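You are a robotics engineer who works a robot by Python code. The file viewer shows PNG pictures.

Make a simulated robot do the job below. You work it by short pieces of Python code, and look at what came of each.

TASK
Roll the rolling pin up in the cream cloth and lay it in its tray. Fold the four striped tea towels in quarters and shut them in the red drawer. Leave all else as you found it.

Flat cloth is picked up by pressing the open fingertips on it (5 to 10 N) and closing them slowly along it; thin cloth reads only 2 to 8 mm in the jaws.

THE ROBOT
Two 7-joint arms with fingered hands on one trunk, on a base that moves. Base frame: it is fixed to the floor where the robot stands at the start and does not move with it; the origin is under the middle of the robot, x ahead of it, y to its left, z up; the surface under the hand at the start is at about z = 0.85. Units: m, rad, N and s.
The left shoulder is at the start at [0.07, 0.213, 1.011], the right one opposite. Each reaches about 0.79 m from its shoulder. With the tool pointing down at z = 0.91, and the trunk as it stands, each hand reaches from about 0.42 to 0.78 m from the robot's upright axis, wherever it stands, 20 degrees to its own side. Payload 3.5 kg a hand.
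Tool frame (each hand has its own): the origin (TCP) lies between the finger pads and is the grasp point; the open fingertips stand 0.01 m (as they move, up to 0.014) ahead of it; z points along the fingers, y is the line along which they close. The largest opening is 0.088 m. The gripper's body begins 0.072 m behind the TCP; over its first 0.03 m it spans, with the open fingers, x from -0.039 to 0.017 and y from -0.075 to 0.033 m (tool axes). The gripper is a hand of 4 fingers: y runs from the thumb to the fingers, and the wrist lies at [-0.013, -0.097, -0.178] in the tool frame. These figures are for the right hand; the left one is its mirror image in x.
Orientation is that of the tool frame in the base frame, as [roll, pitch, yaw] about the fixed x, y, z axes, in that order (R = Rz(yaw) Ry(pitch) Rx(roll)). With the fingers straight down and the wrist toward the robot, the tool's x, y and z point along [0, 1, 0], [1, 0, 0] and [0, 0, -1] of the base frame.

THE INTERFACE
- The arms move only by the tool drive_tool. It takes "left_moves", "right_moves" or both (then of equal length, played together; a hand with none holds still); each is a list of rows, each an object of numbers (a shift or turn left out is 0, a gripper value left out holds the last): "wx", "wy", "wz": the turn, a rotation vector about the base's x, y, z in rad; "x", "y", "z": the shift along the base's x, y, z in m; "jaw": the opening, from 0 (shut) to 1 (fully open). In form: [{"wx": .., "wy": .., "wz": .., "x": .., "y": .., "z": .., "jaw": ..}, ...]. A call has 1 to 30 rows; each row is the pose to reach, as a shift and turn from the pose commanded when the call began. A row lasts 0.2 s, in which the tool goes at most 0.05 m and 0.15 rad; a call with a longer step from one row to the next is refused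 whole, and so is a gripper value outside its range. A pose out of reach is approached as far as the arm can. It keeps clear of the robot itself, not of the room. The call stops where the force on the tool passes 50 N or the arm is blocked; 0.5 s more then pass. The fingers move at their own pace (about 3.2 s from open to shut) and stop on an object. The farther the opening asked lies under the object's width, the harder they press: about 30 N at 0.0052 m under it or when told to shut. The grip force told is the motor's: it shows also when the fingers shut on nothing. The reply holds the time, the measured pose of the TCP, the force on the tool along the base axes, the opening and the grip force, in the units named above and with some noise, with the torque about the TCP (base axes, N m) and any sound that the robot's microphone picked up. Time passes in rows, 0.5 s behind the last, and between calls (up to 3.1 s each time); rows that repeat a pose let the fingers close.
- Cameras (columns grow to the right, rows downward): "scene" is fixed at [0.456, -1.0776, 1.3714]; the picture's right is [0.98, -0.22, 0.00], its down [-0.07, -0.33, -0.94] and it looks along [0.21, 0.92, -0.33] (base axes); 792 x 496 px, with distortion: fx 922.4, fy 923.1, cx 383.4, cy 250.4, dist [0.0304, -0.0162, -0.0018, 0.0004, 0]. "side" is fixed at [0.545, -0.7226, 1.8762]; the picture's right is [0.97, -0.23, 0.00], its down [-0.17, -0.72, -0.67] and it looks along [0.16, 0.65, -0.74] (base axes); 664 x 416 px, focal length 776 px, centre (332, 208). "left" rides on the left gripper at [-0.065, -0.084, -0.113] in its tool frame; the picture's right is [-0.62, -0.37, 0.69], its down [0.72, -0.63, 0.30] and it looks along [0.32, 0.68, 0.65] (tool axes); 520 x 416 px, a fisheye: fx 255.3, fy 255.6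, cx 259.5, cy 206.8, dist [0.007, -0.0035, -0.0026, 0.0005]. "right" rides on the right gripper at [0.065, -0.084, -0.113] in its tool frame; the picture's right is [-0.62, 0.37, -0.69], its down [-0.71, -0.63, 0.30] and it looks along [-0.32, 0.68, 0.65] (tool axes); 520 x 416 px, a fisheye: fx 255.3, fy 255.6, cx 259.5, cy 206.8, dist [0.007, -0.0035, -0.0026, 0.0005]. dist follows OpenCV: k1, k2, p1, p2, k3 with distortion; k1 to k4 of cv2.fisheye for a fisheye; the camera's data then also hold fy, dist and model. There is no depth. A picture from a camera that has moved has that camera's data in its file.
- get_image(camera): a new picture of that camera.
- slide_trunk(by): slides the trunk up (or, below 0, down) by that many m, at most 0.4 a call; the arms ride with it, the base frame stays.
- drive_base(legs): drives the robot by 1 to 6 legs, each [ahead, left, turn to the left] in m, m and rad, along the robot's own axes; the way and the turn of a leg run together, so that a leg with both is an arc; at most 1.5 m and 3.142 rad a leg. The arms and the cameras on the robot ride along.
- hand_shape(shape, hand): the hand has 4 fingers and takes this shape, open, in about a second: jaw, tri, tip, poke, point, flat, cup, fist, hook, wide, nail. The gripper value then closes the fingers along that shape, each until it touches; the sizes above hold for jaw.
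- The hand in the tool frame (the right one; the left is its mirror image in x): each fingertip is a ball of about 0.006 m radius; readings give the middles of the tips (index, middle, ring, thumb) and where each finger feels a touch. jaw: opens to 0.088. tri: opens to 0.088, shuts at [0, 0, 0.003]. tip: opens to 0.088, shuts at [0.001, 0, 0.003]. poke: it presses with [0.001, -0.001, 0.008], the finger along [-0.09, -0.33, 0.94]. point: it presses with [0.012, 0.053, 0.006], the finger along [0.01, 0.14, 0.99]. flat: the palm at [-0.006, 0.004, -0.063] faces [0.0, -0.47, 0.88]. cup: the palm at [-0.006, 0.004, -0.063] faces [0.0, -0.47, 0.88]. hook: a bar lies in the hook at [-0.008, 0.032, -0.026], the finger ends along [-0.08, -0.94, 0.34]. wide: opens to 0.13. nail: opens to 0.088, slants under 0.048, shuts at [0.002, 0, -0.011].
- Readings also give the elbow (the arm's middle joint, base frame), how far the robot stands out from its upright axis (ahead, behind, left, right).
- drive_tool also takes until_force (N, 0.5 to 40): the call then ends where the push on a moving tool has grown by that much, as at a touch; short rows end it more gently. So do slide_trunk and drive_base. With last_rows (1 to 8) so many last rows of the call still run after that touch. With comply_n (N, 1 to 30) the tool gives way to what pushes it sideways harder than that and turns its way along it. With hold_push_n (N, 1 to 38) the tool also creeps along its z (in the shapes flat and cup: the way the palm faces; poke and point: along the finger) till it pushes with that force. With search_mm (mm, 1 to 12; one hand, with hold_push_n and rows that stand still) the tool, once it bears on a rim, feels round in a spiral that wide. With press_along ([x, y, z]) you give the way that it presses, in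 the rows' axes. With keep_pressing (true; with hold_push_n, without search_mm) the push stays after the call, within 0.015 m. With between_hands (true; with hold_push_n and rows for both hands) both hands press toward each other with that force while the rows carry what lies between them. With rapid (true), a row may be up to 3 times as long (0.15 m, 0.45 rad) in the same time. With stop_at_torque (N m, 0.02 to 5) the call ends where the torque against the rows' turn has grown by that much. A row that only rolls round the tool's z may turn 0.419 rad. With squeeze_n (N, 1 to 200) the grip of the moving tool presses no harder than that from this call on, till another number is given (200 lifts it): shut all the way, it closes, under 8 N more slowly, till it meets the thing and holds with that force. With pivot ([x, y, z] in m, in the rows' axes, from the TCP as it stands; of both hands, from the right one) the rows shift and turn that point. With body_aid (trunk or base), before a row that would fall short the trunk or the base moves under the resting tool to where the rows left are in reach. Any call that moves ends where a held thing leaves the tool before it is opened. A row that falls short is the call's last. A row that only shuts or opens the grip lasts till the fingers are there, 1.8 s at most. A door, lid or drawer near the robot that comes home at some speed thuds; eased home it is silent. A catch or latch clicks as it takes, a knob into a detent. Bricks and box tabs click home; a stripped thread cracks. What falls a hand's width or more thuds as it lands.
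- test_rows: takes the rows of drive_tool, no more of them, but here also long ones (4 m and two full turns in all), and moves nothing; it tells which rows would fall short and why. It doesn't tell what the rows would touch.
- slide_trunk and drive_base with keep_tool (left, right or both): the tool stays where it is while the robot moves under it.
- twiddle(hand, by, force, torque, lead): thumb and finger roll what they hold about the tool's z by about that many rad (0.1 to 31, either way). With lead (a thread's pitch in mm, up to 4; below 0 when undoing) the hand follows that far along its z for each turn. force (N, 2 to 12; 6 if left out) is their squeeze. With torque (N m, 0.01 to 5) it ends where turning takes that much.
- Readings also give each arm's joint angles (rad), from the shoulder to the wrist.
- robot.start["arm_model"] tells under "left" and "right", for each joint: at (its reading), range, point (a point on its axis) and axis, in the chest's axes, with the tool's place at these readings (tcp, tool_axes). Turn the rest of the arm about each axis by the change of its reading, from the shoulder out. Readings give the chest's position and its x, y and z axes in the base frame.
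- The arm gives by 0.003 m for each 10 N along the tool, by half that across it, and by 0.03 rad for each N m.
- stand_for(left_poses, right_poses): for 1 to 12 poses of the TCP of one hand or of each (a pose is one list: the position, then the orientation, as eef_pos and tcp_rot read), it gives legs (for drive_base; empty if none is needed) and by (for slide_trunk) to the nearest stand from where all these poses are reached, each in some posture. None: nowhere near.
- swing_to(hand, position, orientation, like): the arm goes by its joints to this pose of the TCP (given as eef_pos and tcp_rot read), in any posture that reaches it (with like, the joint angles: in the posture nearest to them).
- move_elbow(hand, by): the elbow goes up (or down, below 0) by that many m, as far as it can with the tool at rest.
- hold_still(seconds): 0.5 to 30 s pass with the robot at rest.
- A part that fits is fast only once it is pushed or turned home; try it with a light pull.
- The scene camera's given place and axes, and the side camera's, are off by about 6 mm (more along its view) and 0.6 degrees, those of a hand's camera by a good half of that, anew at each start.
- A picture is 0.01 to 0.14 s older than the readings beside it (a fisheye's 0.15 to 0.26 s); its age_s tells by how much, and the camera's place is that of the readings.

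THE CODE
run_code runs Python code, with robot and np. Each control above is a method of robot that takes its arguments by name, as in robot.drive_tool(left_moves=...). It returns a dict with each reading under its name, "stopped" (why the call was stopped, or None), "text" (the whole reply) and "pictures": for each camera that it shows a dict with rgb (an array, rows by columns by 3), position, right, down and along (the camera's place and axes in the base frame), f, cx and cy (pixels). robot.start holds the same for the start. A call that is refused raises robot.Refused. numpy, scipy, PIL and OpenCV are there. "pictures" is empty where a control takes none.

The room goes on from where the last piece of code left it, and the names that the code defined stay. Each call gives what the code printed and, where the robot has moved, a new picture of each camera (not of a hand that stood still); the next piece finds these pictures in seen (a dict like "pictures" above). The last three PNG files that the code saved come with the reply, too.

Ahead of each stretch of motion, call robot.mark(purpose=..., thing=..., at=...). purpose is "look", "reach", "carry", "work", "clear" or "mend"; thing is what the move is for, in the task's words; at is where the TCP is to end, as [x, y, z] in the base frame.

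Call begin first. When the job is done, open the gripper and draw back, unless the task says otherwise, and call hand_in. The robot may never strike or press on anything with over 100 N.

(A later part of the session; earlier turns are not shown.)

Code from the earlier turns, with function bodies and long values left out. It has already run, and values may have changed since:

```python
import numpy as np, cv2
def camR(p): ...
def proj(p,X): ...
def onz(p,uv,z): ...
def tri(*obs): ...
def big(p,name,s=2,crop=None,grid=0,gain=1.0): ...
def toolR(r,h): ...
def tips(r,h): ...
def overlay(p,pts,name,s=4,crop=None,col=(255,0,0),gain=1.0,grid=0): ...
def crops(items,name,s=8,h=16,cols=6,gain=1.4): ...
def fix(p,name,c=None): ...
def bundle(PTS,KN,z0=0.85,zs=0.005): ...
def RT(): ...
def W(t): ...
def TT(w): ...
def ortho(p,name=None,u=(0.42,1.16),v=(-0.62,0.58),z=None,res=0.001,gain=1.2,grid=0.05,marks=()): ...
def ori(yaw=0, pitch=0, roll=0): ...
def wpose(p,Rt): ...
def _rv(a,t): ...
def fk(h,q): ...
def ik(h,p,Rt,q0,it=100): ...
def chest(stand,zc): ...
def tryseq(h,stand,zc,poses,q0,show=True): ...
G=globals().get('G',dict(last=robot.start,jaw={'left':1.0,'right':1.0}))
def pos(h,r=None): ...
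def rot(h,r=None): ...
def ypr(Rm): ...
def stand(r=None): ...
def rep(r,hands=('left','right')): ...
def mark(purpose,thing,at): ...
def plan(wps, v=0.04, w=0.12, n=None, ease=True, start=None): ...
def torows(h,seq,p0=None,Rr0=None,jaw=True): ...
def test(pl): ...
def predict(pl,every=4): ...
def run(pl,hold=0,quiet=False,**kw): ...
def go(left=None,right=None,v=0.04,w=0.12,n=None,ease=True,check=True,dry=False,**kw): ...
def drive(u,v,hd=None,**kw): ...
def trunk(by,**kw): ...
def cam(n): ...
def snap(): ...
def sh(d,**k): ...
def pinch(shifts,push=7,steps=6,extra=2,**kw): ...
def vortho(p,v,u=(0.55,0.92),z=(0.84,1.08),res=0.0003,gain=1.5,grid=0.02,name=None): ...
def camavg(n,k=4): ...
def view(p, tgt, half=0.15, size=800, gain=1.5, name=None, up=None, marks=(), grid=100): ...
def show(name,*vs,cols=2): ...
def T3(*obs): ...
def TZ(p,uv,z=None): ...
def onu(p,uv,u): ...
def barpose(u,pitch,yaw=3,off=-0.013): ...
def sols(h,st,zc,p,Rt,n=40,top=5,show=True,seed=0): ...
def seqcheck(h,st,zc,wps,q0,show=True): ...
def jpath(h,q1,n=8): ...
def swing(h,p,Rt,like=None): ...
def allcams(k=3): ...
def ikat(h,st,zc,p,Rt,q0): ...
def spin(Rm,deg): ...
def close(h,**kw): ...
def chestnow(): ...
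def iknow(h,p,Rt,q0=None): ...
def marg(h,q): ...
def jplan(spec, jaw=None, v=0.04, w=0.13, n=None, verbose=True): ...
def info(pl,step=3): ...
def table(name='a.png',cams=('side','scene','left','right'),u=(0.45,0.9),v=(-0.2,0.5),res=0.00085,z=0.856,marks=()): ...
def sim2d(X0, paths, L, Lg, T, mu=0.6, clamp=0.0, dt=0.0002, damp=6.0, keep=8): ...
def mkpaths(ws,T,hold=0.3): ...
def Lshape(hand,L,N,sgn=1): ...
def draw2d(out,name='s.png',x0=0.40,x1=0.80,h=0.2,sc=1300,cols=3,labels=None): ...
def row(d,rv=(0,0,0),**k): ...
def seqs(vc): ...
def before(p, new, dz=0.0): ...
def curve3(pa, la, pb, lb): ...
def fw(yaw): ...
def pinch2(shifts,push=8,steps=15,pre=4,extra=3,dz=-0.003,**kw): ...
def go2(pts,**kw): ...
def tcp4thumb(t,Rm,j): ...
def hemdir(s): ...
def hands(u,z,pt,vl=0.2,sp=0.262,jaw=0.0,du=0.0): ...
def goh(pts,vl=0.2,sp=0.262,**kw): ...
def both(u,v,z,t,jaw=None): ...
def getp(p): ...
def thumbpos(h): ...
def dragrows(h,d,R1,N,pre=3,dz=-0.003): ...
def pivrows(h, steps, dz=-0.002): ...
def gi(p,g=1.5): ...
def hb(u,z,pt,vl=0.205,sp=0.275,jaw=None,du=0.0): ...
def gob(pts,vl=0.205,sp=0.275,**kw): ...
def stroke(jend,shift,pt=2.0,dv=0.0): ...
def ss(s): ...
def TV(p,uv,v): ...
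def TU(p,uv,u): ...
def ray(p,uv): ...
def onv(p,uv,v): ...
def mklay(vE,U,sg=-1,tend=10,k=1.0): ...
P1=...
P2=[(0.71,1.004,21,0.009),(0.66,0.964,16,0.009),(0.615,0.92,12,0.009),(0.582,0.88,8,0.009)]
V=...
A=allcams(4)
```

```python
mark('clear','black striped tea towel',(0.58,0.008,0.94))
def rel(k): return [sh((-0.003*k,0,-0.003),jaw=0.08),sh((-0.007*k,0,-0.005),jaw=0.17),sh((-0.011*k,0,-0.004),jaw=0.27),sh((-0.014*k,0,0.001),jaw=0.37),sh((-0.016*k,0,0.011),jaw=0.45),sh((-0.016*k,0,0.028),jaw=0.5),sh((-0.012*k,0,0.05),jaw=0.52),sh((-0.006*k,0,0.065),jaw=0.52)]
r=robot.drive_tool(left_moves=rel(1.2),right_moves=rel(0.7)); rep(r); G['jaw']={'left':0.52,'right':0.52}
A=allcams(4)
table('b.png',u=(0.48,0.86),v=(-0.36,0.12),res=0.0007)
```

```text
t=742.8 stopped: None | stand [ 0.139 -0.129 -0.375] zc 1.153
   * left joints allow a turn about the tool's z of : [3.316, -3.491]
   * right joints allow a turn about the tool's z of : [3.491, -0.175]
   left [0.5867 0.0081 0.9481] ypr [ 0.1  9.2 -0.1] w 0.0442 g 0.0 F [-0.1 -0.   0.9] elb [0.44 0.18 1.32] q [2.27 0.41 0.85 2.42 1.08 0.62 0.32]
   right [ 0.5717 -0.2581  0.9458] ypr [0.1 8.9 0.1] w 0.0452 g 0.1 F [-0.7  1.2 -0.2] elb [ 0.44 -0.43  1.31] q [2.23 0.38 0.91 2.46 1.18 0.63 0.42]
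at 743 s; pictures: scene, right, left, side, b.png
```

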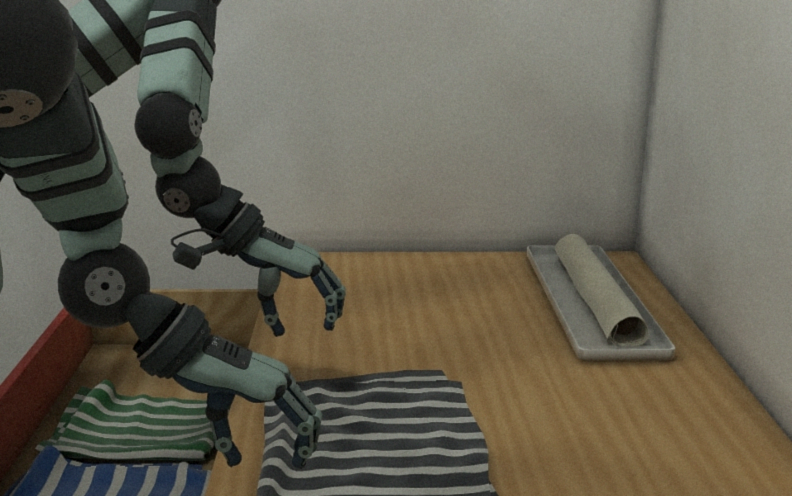

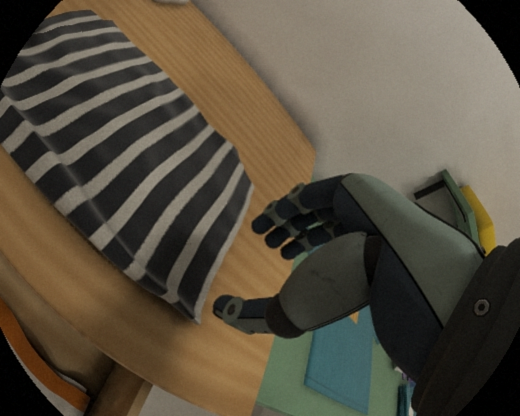

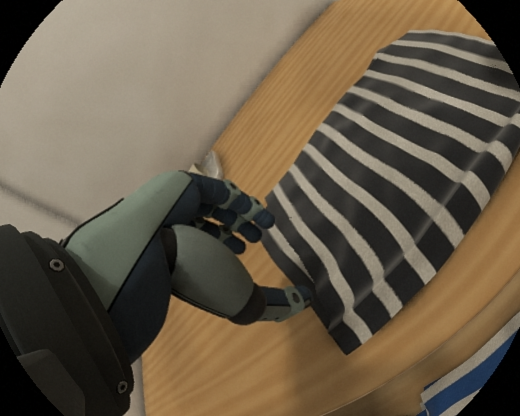

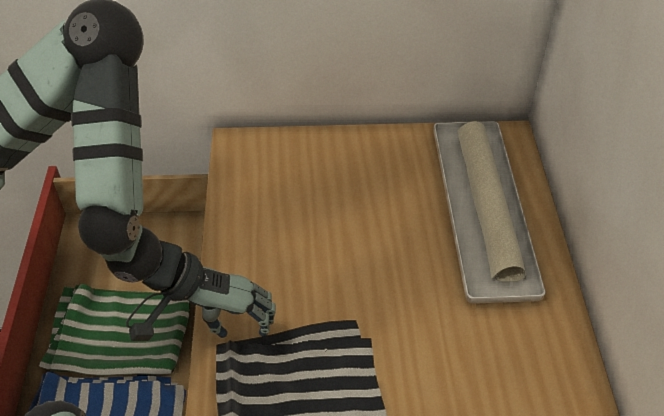

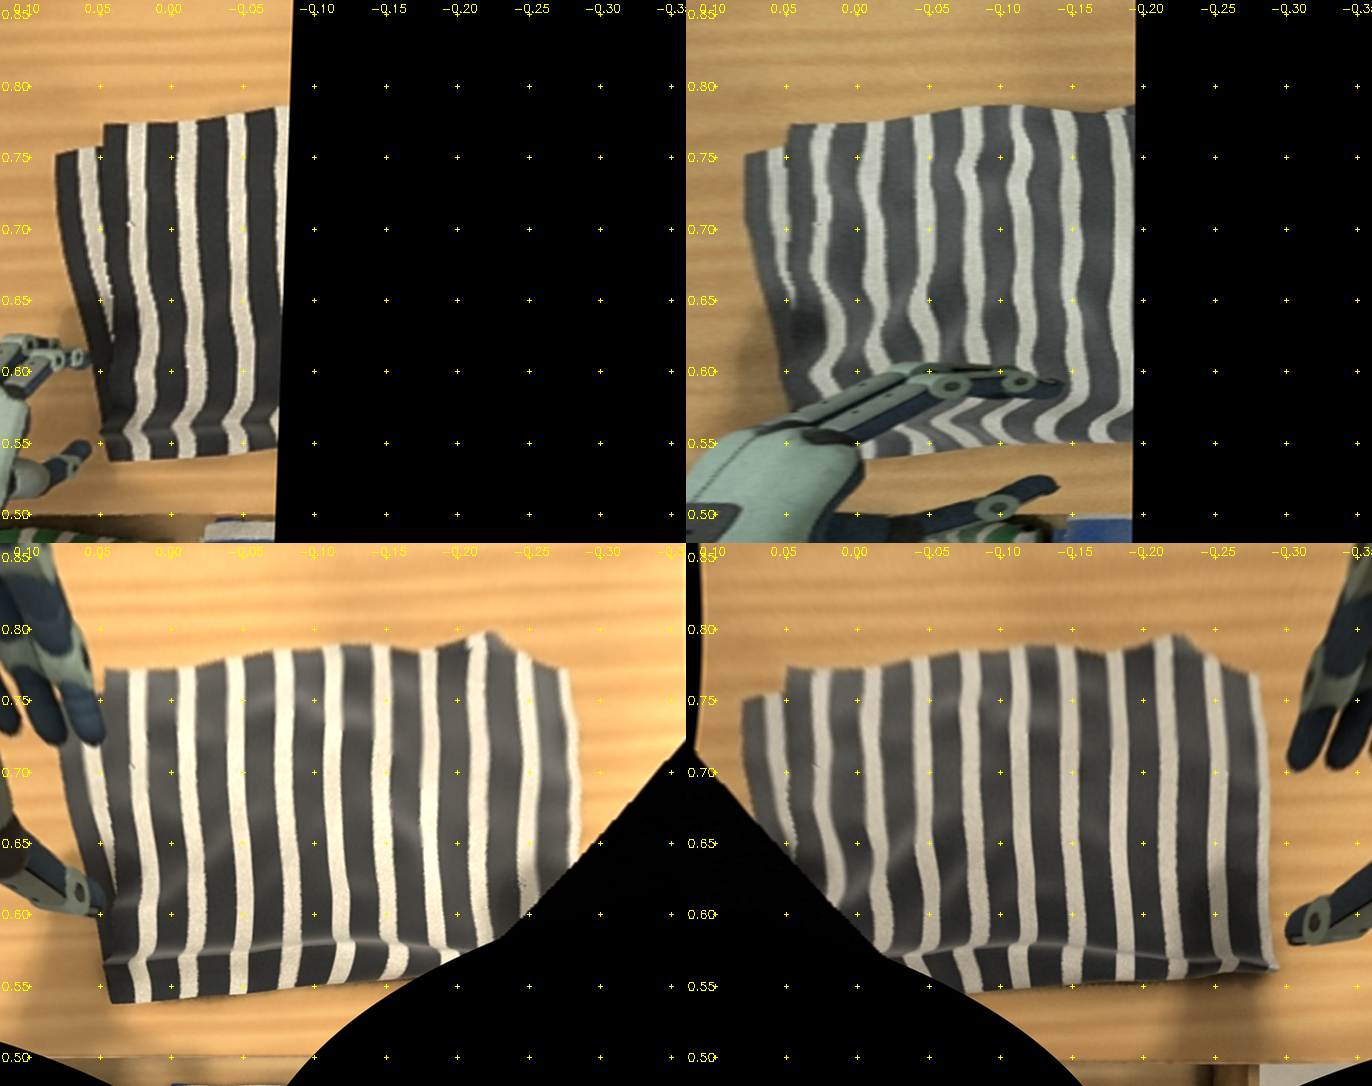

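```python
RT_=ori(0,26,0); j=0.52
tL=np.array([0.767,0.033,0.863]); tR=np.array([0.757,-0.269,0.861])
mark('mend','black striped tea towel',tuple(tcp4thumb(tL,RT_,j)))
r=go(left=[((0.70,0.02,0.94),ori(0,19,0),j),(tuple(tcp4thumb(tL+[-0.004,0,0.022],RT_,j)),RT_,j)],right=[((0.69,-0.263,0.94),ori(0,19,0),j),(tuple(tcp4thumb(tR+[-0.004,0,0.022],RT_,j)),RT_,j)],v=0.03)
A=allcams(5)
V=[view(A['left'],(0.765,0.04,0.858),half=0.05,size=700,gain=2.0,marks=[(0.767,0.033,0.856)]),view(A['right'],(0.765,-0.255,0.858),half=0.05,size=700,gain=2.3,marks=[(0.757,-0.269,0.856)])]
show('a.png',*V)
table('b.png',u=(0.68,0.84),v=(-0.32,0.11),res=0.0006,z=0.8555,cams=('left','right'))
```

```text
t=745.7 stopped: None | stand [ 0.139 -0.129 -0.375] zc 1.152
   * left joints allow a turn about the tool's z of : [4.363, -1.745]
   * right joints allow a turn about the tool's z of : [1.745, -4.363]
   left [0.7877 0.0332 0.9001] ypr [-0.2 26.   0.3] w 0.0442 g 0.1 F [-0.2 -0.2  0.7] elb [0.48 0.19 1.23] q [ 1.93  0.44  0.65  1.7   0.32  0.78 -0.52]
   right [ 0.7785 -0.2693  0.8994] ypr [-0.2 26.3 -0.1] w 0.0452 g 0.0 F [-0.9  1.  -0.3] elb [ 0.48 -0.44  1.22] q [ 1.91  0.4   0.71  1.72  0.41  0.84 -0.45]
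at 746 s; pictures: scene, right, left, side, a.png, b.png
```

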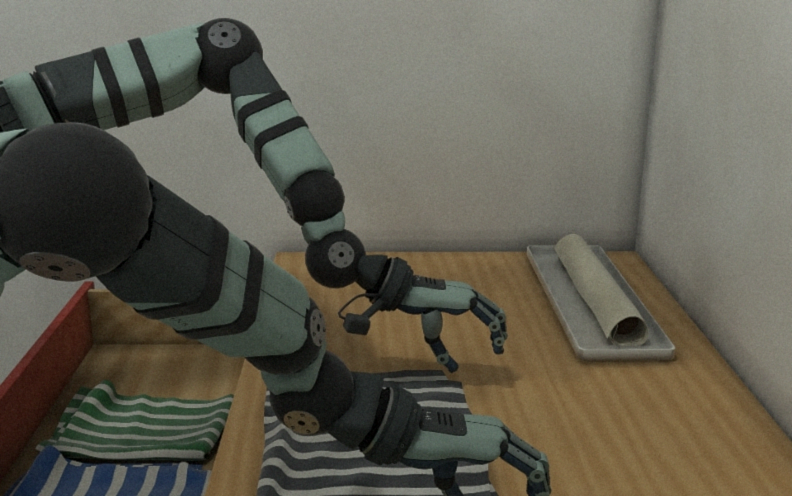

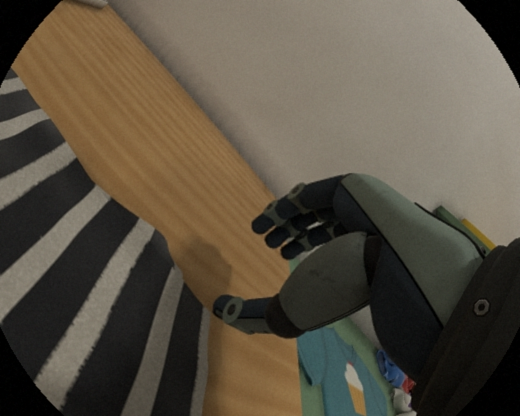

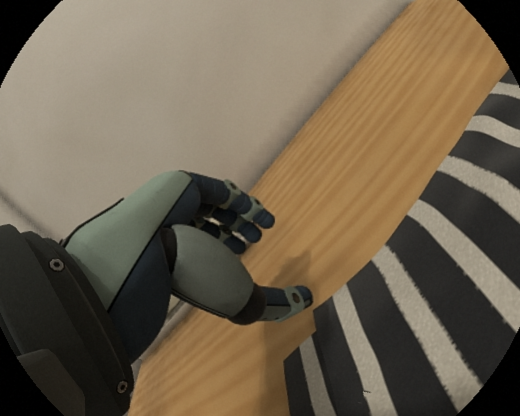

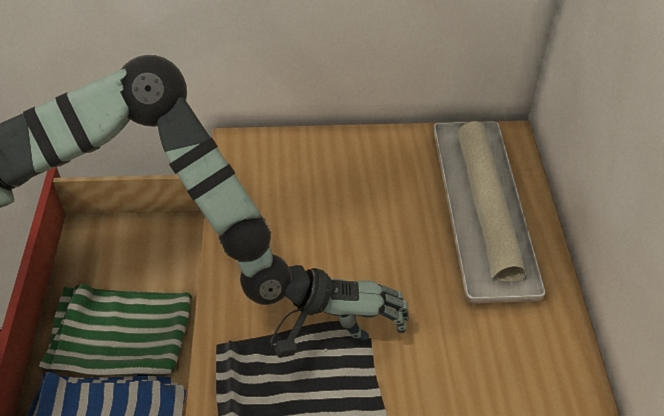

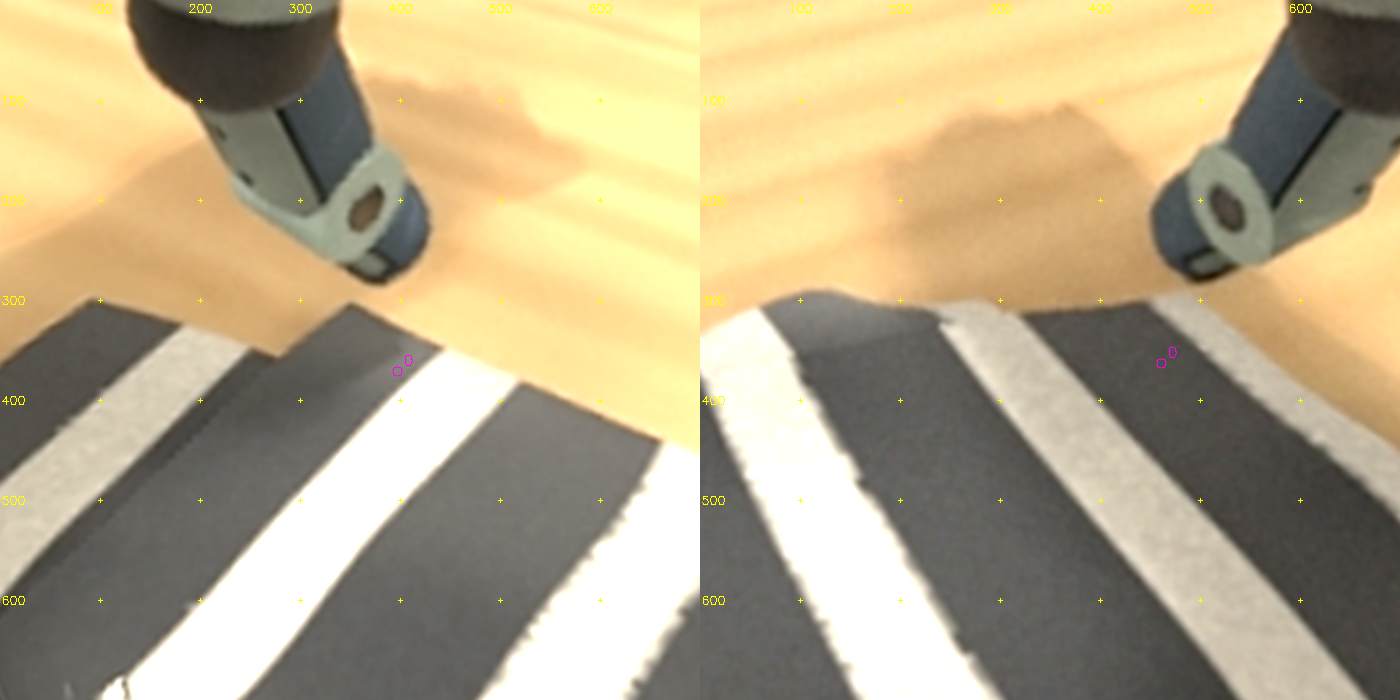

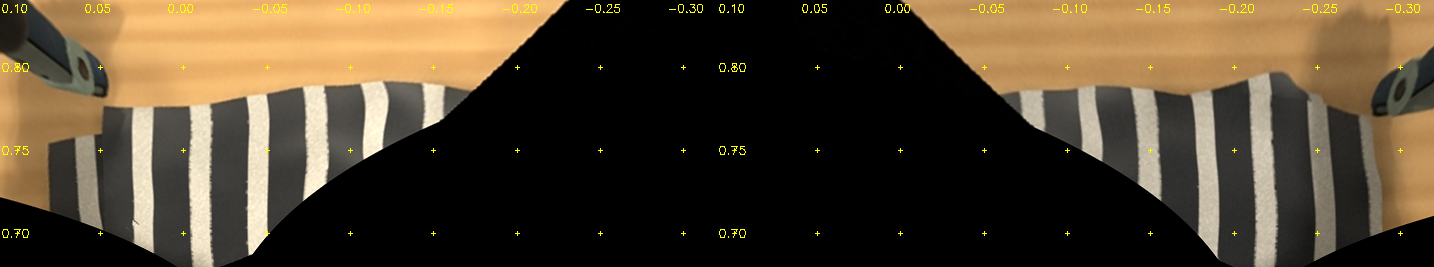

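```python
r=go(left=[(tuple(tcp4thumb((0.767,0.032,0.8655),RT_,j)),RT_,j)],v=0.008)
mark('mend','black striped tea towel',tuple(tcp4thumb((0.762,0.068,0.863),RT_,j)))
L=dragrows('left',(-0.004,0.036,0),RT_,6,pre=3,dz=-0.003)
r=robot.drive_tool(left_moves=L,hold_push_n=3.5,press_along=[0,0,-1]); rep(r); print(thumbpos('left'))
A=allcams(4)
table('b.png',u=(0.5,0.84),v=(-0.34,0.12),res=0.00066,z=0.8565)
```

```text
t=746.8 stopped: None | stand [ 0.139 -0.129 -0.375] zc 1.152
   * left joints allow a turn about the tool's z of : [2.793, -1.571]
   left [0.7913 0.0312 0.8811] ypr [-0.1 25.8 -0.2] w 0.0442 g 0.1 F [ 0.3 -0.5  0.6] elb [0.48 0.19 1.22] q [ 1.88  0.42  0.63  1.66  0.26  0.78 -0.53]
t=749.0 stopped: None | stand [ 0.139 -0.129 -0.375] zc 1.153
   * left joints allow a turn about the tool's z of : [4.189, -1.745]
   left [0.7874 0.0669 0.878 ] ypr [ 0.4 25.9 -0. ] w 0.0452 g 0.0 F [-0.1 -1.6  4.5] elb [0.47 0.21 1.22] q [ 1.92  0.48  0.54  1.68  0.15  0.77 -0.59]
   right [ 0.7783 -0.2697  0.8994] ypr [-0.2 26.3 -0.1] w 0.0452 g 0.2 F [-0.8  1.  -0.4] elb [ 0.48 -0.44  1.22] q [ 1.91  0.4   0.71  1.72  0.41  0.83 -0.45]
[0.76253962 0.06673555 0.8625928 ]
at 749 s; pictures: scene, left, side, b.png
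```

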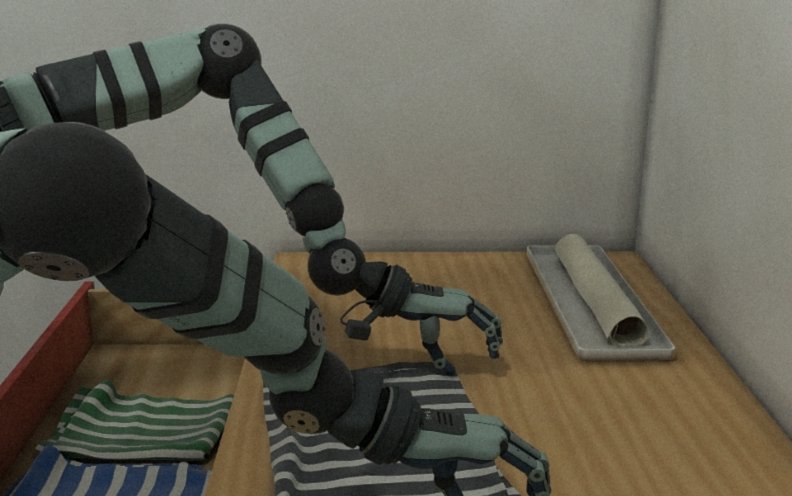

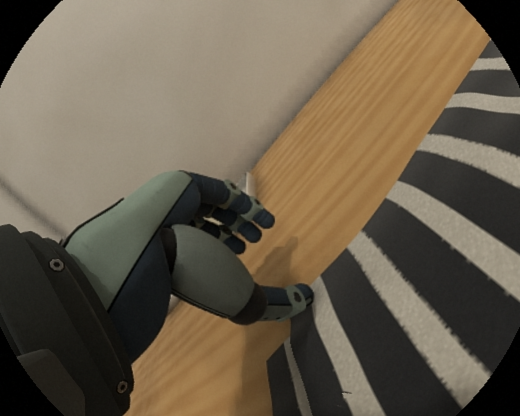

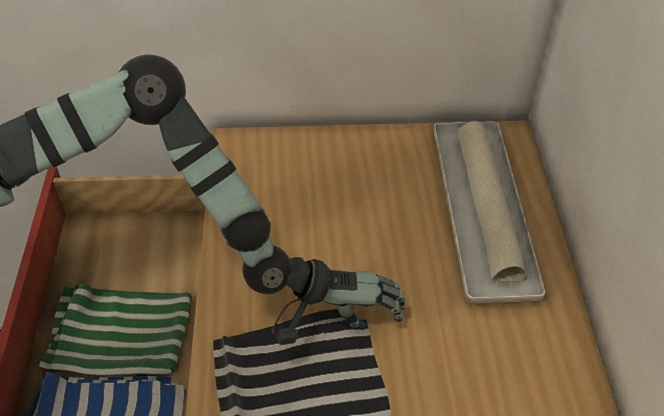

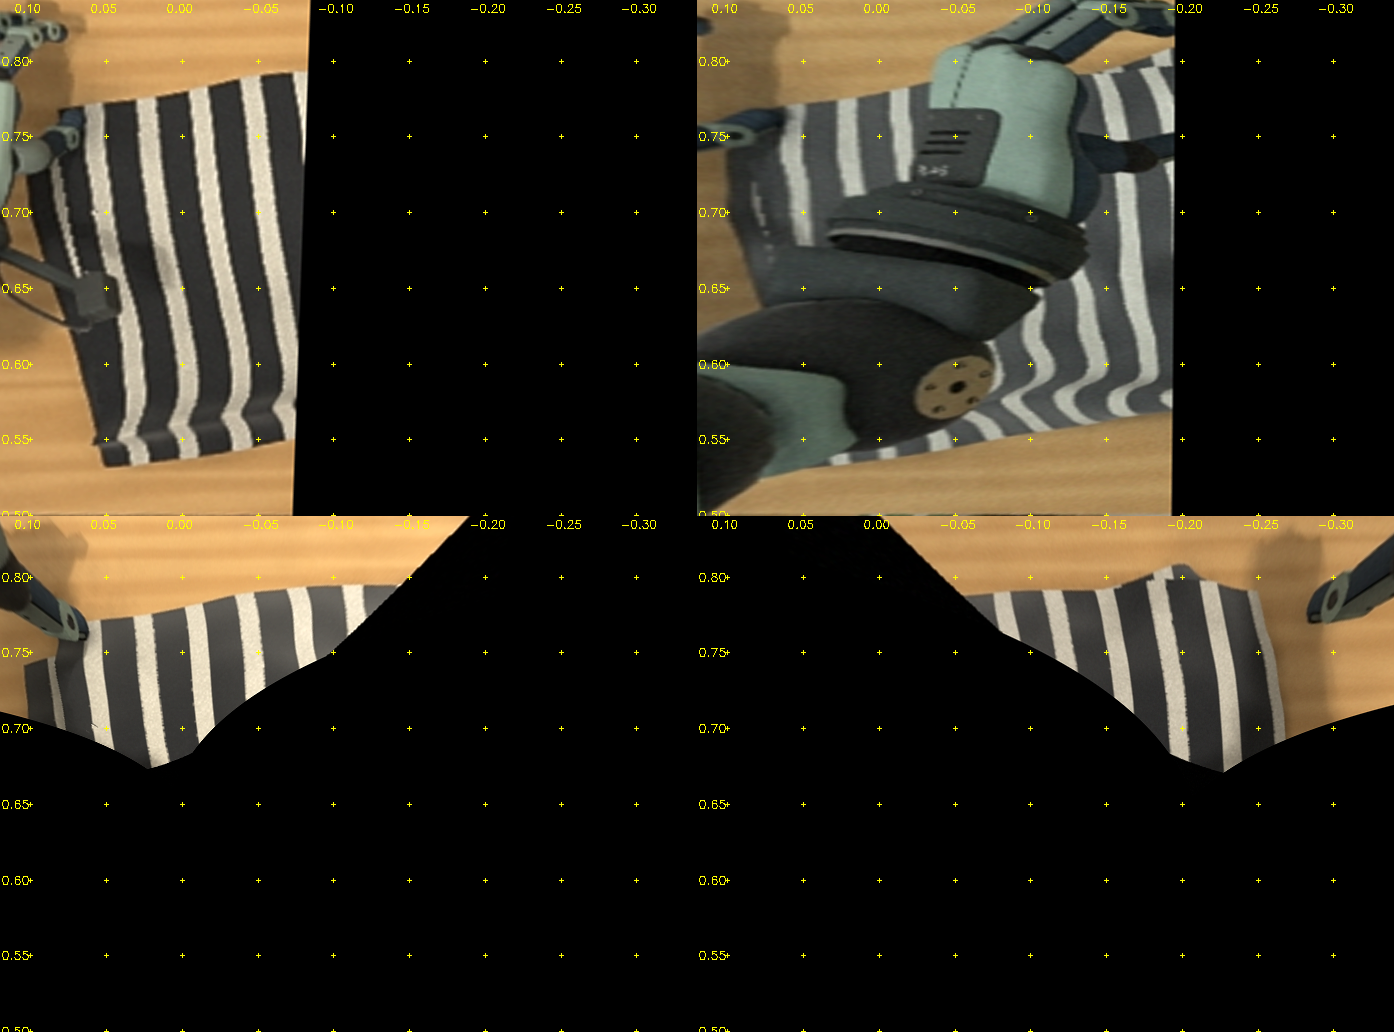

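```python
V=[view(A['left'],(0.75,0.08,0.858),half=0.05,size=700,gain=2.0),view(A['right'],(0.795,-0.2,0.858),half=0.05,size=700,gain=2.3,marks=[(0.803,-0.197,0.855)]),view(A['scene'],(0.79,-0.17,0.858),half=0.04,size=700,gain=2.3,marks=[(0.803,-0.197,0.855)]),view(A['side'],(0.74,0.07,0.858),half=0.06,size=700,gain=2.0)]
show('a.png',*V)
```

```text
at 749 s; pictures: a.png
```

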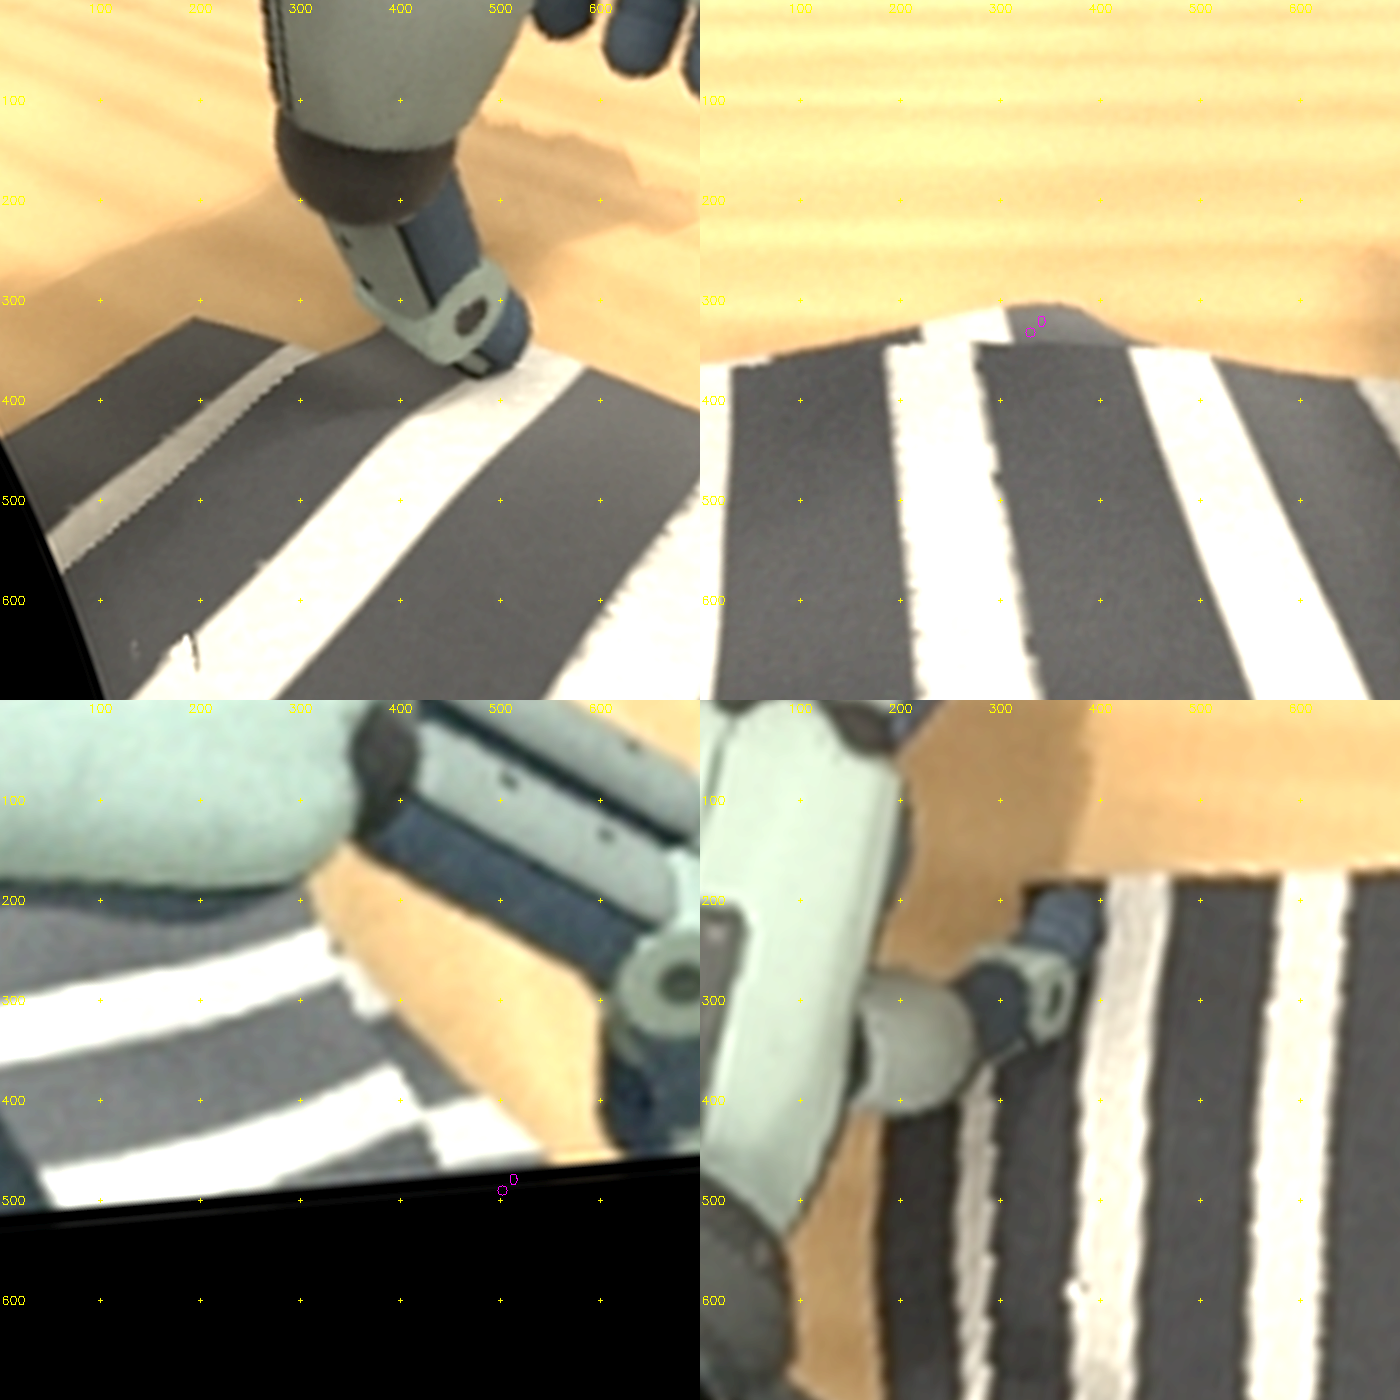

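```python
tR=np.array([0.8055,-0.196,0.862])
mark('mend','black striped tea towel',tuple(tcp4thumb(tR,RT_,j)))
r=go(right=[(tuple(tcp4thumb(tR+[-0.004,-0.01,0.018],RT_,j)),RT_,j),(tuple(tcp4thumb(tR+[0,0,0.001],RT_,j)),RT_,j)],v=0.018)
mark('mend','black striped tea towel',tuple(tcp4thumb((0.751,0.091,0.863),RT_,j)))
L=dragrows('left',(-0.011,0.025,0),RT_,5,pre=3,dz=-0.001); R=[sh((0,0,-0.002))]+[sh((0,0,-0.004))]*7
r=robot.drive_tool(left_moves=L,right_moves=R,hold_push_n=3.5,press_along=[0,0,-1]); rep(r); print(thumbpos('left'),thumbpos('right'))
A=allcams(4)
table('b.png',u=(0.5,0.84),v=(-0.33,0.15),res=0.0007,z=0.8565)
```

```text
t=750.9 stopped: None | stand [ 0.139 -0.129 -0.375] zc 1.153
   * right joints allow a turn about the tool's z of : [1.396, -1.745]
   right [ 0.8309 -0.1949  0.8788] ypr [ 0.2 26.1 -0.1] w 0.0452 g 0.0 F [-0.6  1.1 -0.6] elb [ 0.5  -0.37  1.18] q [ 1.74  0.15  0.82  1.32  0.47  0.71 -0.45]
t=753.0 stopped: None | stand [ 0.139 -0.129 -0.375] zc 1.153
   * left joints allow a turn about the tool's z of : [4.014, -1.92]
   * right joints allow a turn about the tool's z of : [1.396, -1.745]
   left [0.7763 0.0916 0.8792] ypr [-0.1 26.4 -0.1] w 0.0472 g 0.0 F [ 0.1 -1.8  4.4] elb [0.46 0.22 1.23] q [ 1.95  0.53  0.45  1.73  0.03  0.77 -0.66]
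   right [ 0.8307 -0.1951  0.8758] ypr [ 0.1 26.2  0. ] w 0.0455 g 0.1 F [0.  0.9 4.3] elb [ 0.5  -0.36  1.18] q [ 1.73  0.15  0.82  1.31  0.46  0.71 -0.45]
[0.75159079 0.09160241 0.86356943] [ 0.80588834 -0.19509226  0.86024373]
at 753 s; pictures: scene, right, left, side, b.png
```

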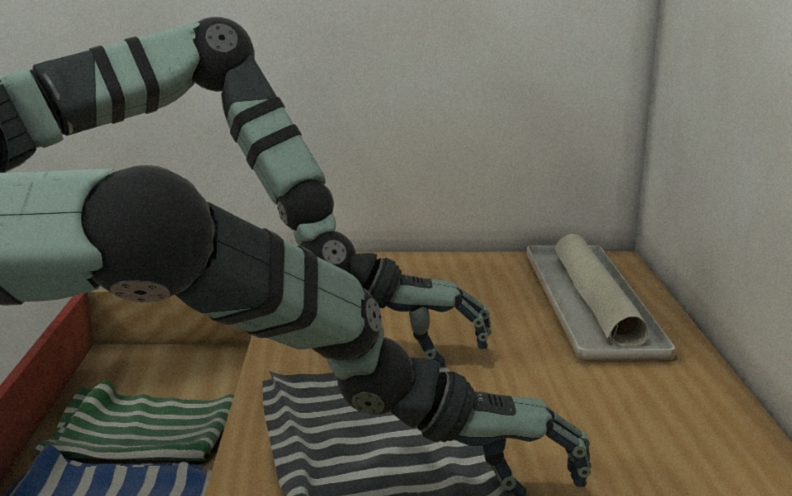

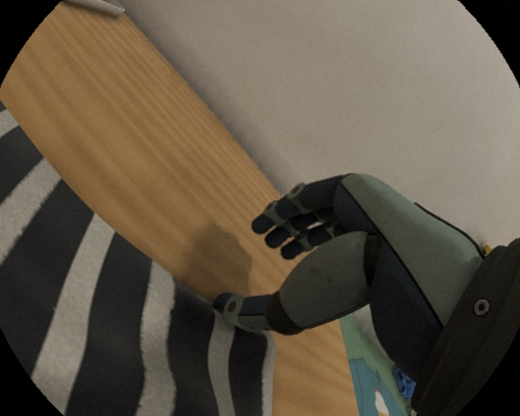

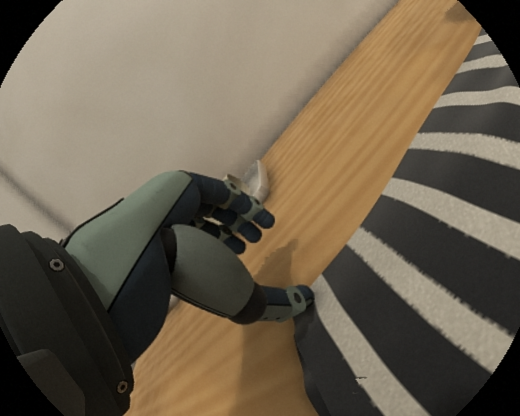

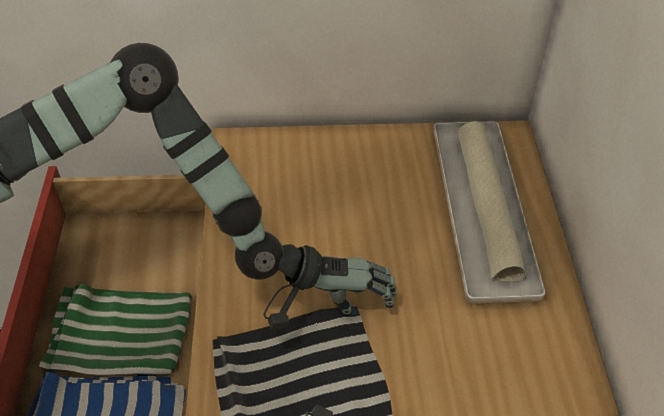

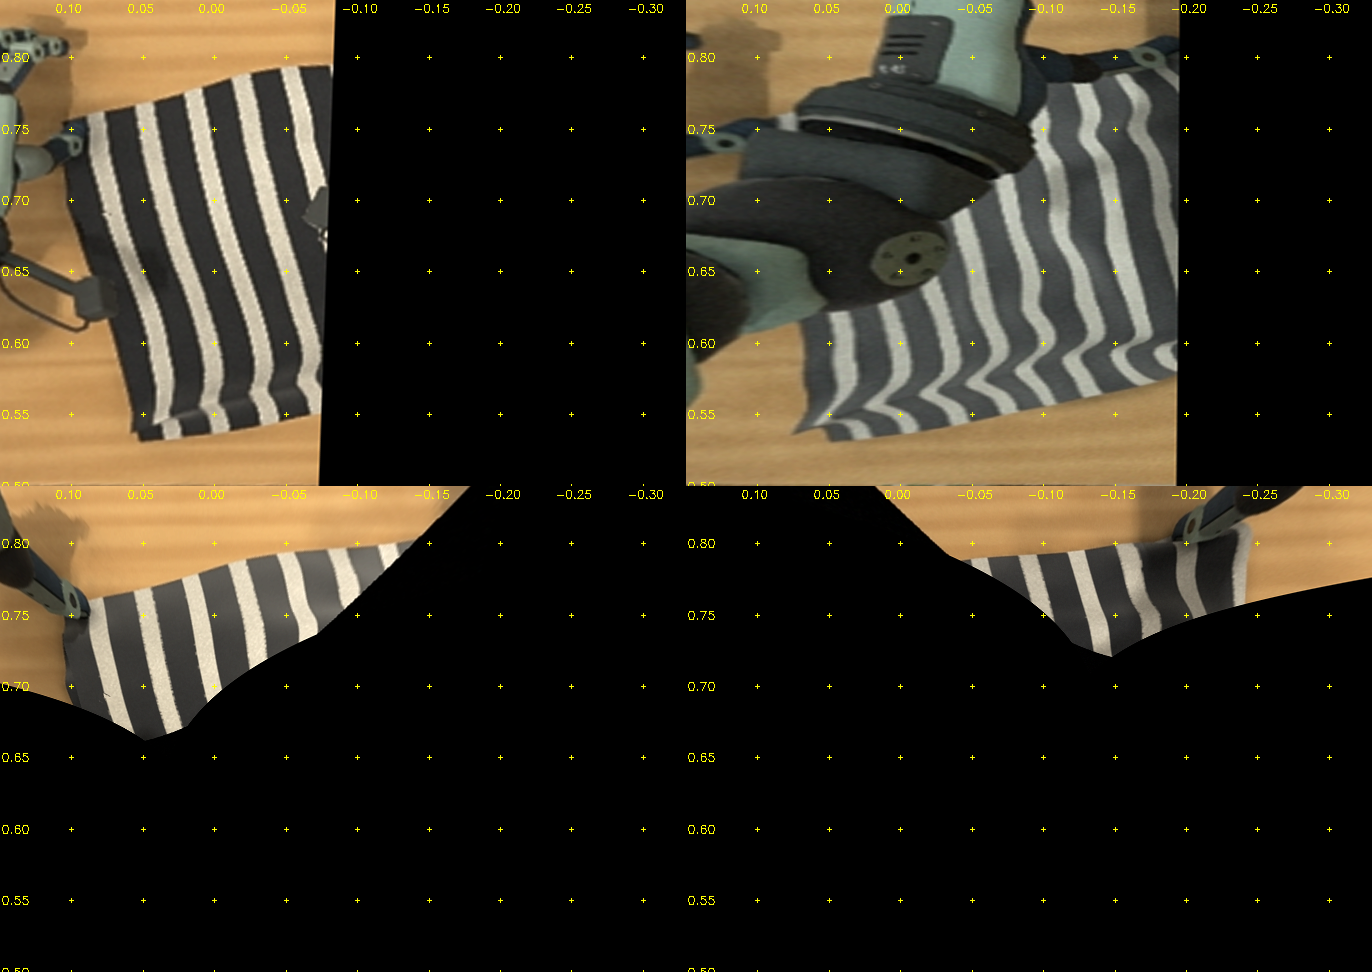

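```python
Lw=[((0.772,0.09,0.905),ori(-2,24,0),0.55),((0.66,0.01,0.945),ori(-42,10,0),0.72),((0.59,-0.112,0.905),ori(-78,0,0),0.85)]
Rw=[((0.828,-0.195,0.902),ori(3,24,0),0.55),((0.79,-0.15,0.94),ori(52,10,-4),0.72),((0.748,-0.083,0.90),ori(98,0,-8),0.85)]
go(left=Lw+[((0.589,-0.116,0.866),ori(-78,0,0),0.85)],right=Rw+[((0.752,-0.081,0.861),ori(98,0,-8),0.85)],v=0.03,w=0.14,dry=True)
mark('reach','black striped tea towel',(0.589,-0.116,0.868))
r=go(left=Lw,right=Rw,v=0.03,w=0.14)
A=allcams(4)
table('b.png',u=(0.5,0.85),v=(-0.33,0.15),res=0.0007,z=0.858,marks=[(0.589,-0.116,0.858),(0.752,-0.081,0.858)])
```

```text
16 rows ['every row is in reach']
  predict left max err 0.0000 elbow max v 0.249 end [0.48 0.13 1.27] q [ 2.08  0.22  0.5   1.86 -0.09 -0.13 -1.31]
  predict right max err 0.0001 elbow max v -0.294 end [ 0.5  -0.29  1.15] q [ 1.63 -0.11  0.56  0.63 -0.15 -0.89 -1.53]
t=757.0 stopped: None | stand [ 0.139 -0.129 -0.375] zc 1.153
   * left joints allow a turn about the tool's z of : [1.745, -1.745]
   * right joints allow a turn about the tool's z of : [1.571, -0.175]
   left [ 0.5913 -0.1107  0.9036] ypr [-77.9  -0.1   0.1] w 0.0733 g 0.1 F [-0.3 -0.6  0.5] elb [0.46 0.14 1.31] q [ 2.21  0.24  0.5   1.91 -0.08 -0.18 -1.26]
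   right [ 0.7482 -0.0836  0.8974] ypr [98.1 -0.2 -8. ] w 0.0742 g 0.0 F [-1.1  1.1 -0.3] elb [ 0.5  -0.31  1.19] q [ 1.78 -0.07  0.54  0.81 -0.19 -0.84 -1.46]
at 757 s; pictures: scene, right, left, side, b.png
```

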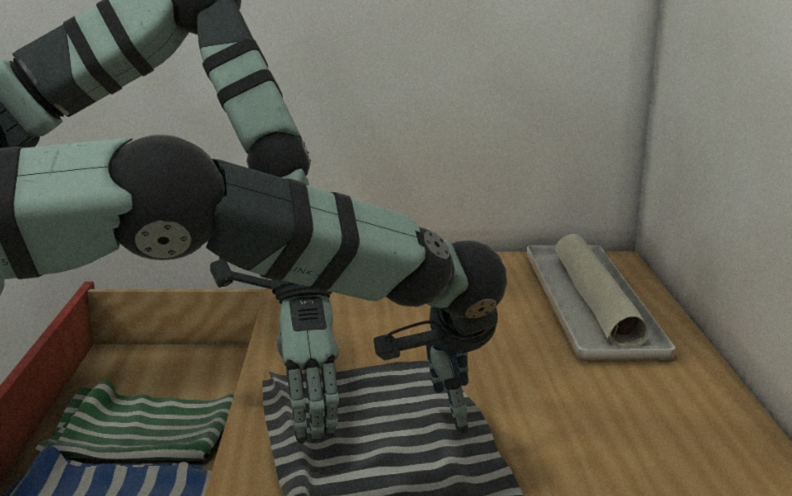

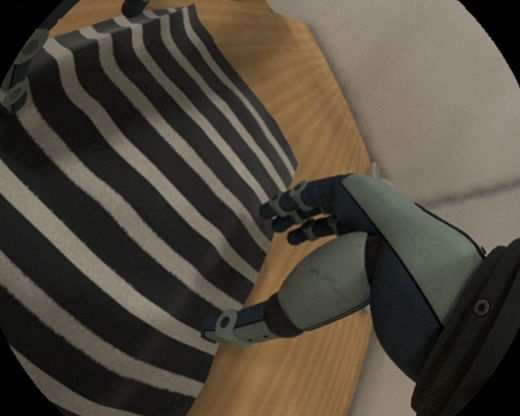

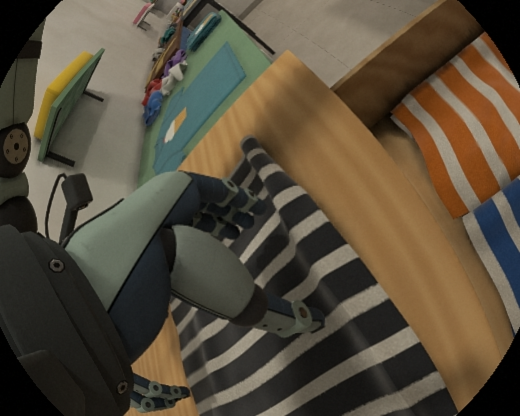

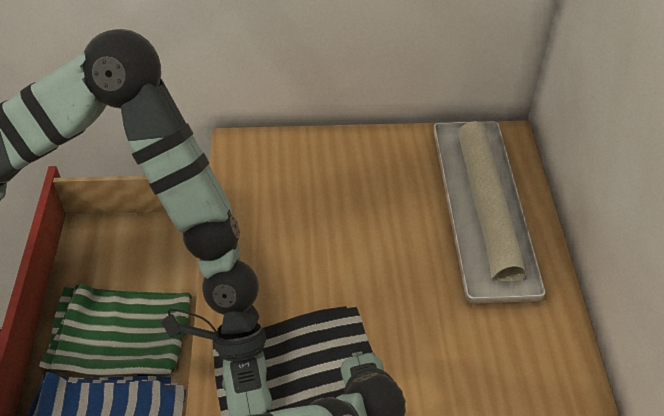

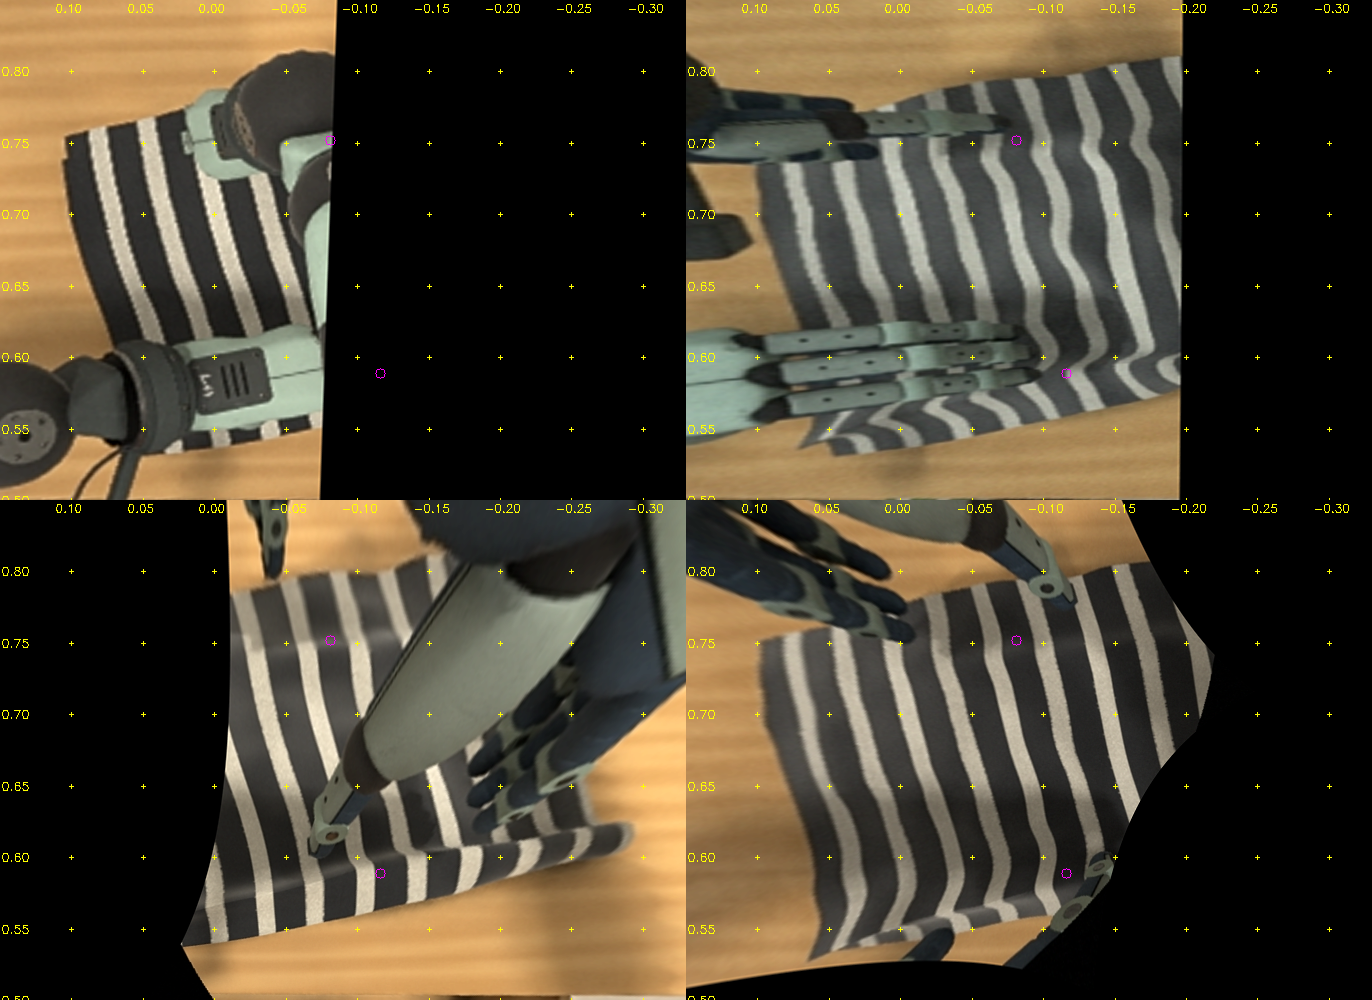

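```python
r=go(left=[((0.594,-0.119,0.8675),ori(-78,0,0),0.85)],right=[((0.754,-0.081,0.865),ori(99,0,-8),0.85)],v=0.012)
mark('work','black striped tea towel',(0.594,-0.119,0.865))
rows=[sh((0,0,-0.0015)),sh((0,0,-0.003)),sh((0,0,-0.0032)),sh((0,0,-0.003))]+[sh((0,0,-0.003),jaw=0.0)]*4
r=robot.drive_tool(left_moves=rows,right_moves=rows,hold_push_n=8); rep(r); print(r['stopped'],r['left_fingertips'],r['right_fingertips'])
G['jaw']={'left':0.0,'right':0.0}
A=allcams(2)
V=[view(A['scene'],(0.66,-0.08,0.865),half=0.16,size=700,gain=2.0),view(A['left'],(0.59,-0.11,0.87),half=0.08,size=700,gain=2.2),view(A['side'],(0.66,0.0,0.86),half=0.16,size=700,gain=1.7),view(A['right'],(0.72,-0.09,0.87),half=0.1,size=700,gain=2.2)]
show('a.png',*V)
```

```text
t=758.6 stopped: None | stand [ 0.139 -0.129 -0.375] zc 1.153
   * left joints allow a turn about the tool's z of : [1.745, -1.92]
   * right joints allow a turn about the tool's z of : [1.571, 0.0]
   left [ 0.5934 -0.1192  0.8673] ypr [-78.   -0.1   0.2] w 0.0733 g 0.0 F [-0.1 -0.5  0.5] elb [0.48 0.13 1.28] q [ 2.1   0.2   0.49  1.86 -0.1  -0.12 -1.29]
   right [ 0.7547 -0.081   0.865 ] ypr [99.  -0.2 -7.9] w 0.0742 g 0.0 F [-0.8  1.1 -0.3] elb [ 0.5  -0.29  1.15] q [ 1.64 -0.12  0.54  0.62 -0.19 -0.91 -1.49]
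t=765.0 stopped: None | stand [ 0.139 -0.129 -0.375] zc 1.153
   * left_mean force : [3.73, -0.74, 8.54]
   * right_mean force : [-2.95, 0.35, 6.84]
   * left joints allow a turn about the tool's z of : [1.745, -1.92]
   * right joints allow a turn about the tool's z of : [1.571, 0.0]
   left [ 0.5953 -0.1202  0.8645] ypr [-78.2   0.4   0.4] w 0.0059 g 30.0 F [3.4 0.1 8.4] elb [0.48 0.13 1.27] q [ 2.08  0.2   0.49  1.84 -0.11 -0.13 -1.3 ]
   right [ 0.754  -0.0809  0.8633] ypr [99.1 -0.2 -8.1] w 0.0007 g 30.1 F [-3.5  0.5  6.8] elb [ 0.5  -0.29  1.14] q [ 1.62 -0.12  0.53  0.6  -0.2  -0.91 -1.5 ]
None [[-0.0079, 0.0135, 0.0022], [0.0097, 0.0054, 0.0031], [0.0229, 0.0055, -0.0001], [-0.0038, -0.0035, -0.0011]] [[0.0044, 0.0051, 0.0021], [-0.0094, 0.0025, 0.004], [-0.0234, -0.0001, 0.0016], [0.0003, -0.0085, 0.001]]
at 765 s; pictures: scene, right, left, side, a.png
```

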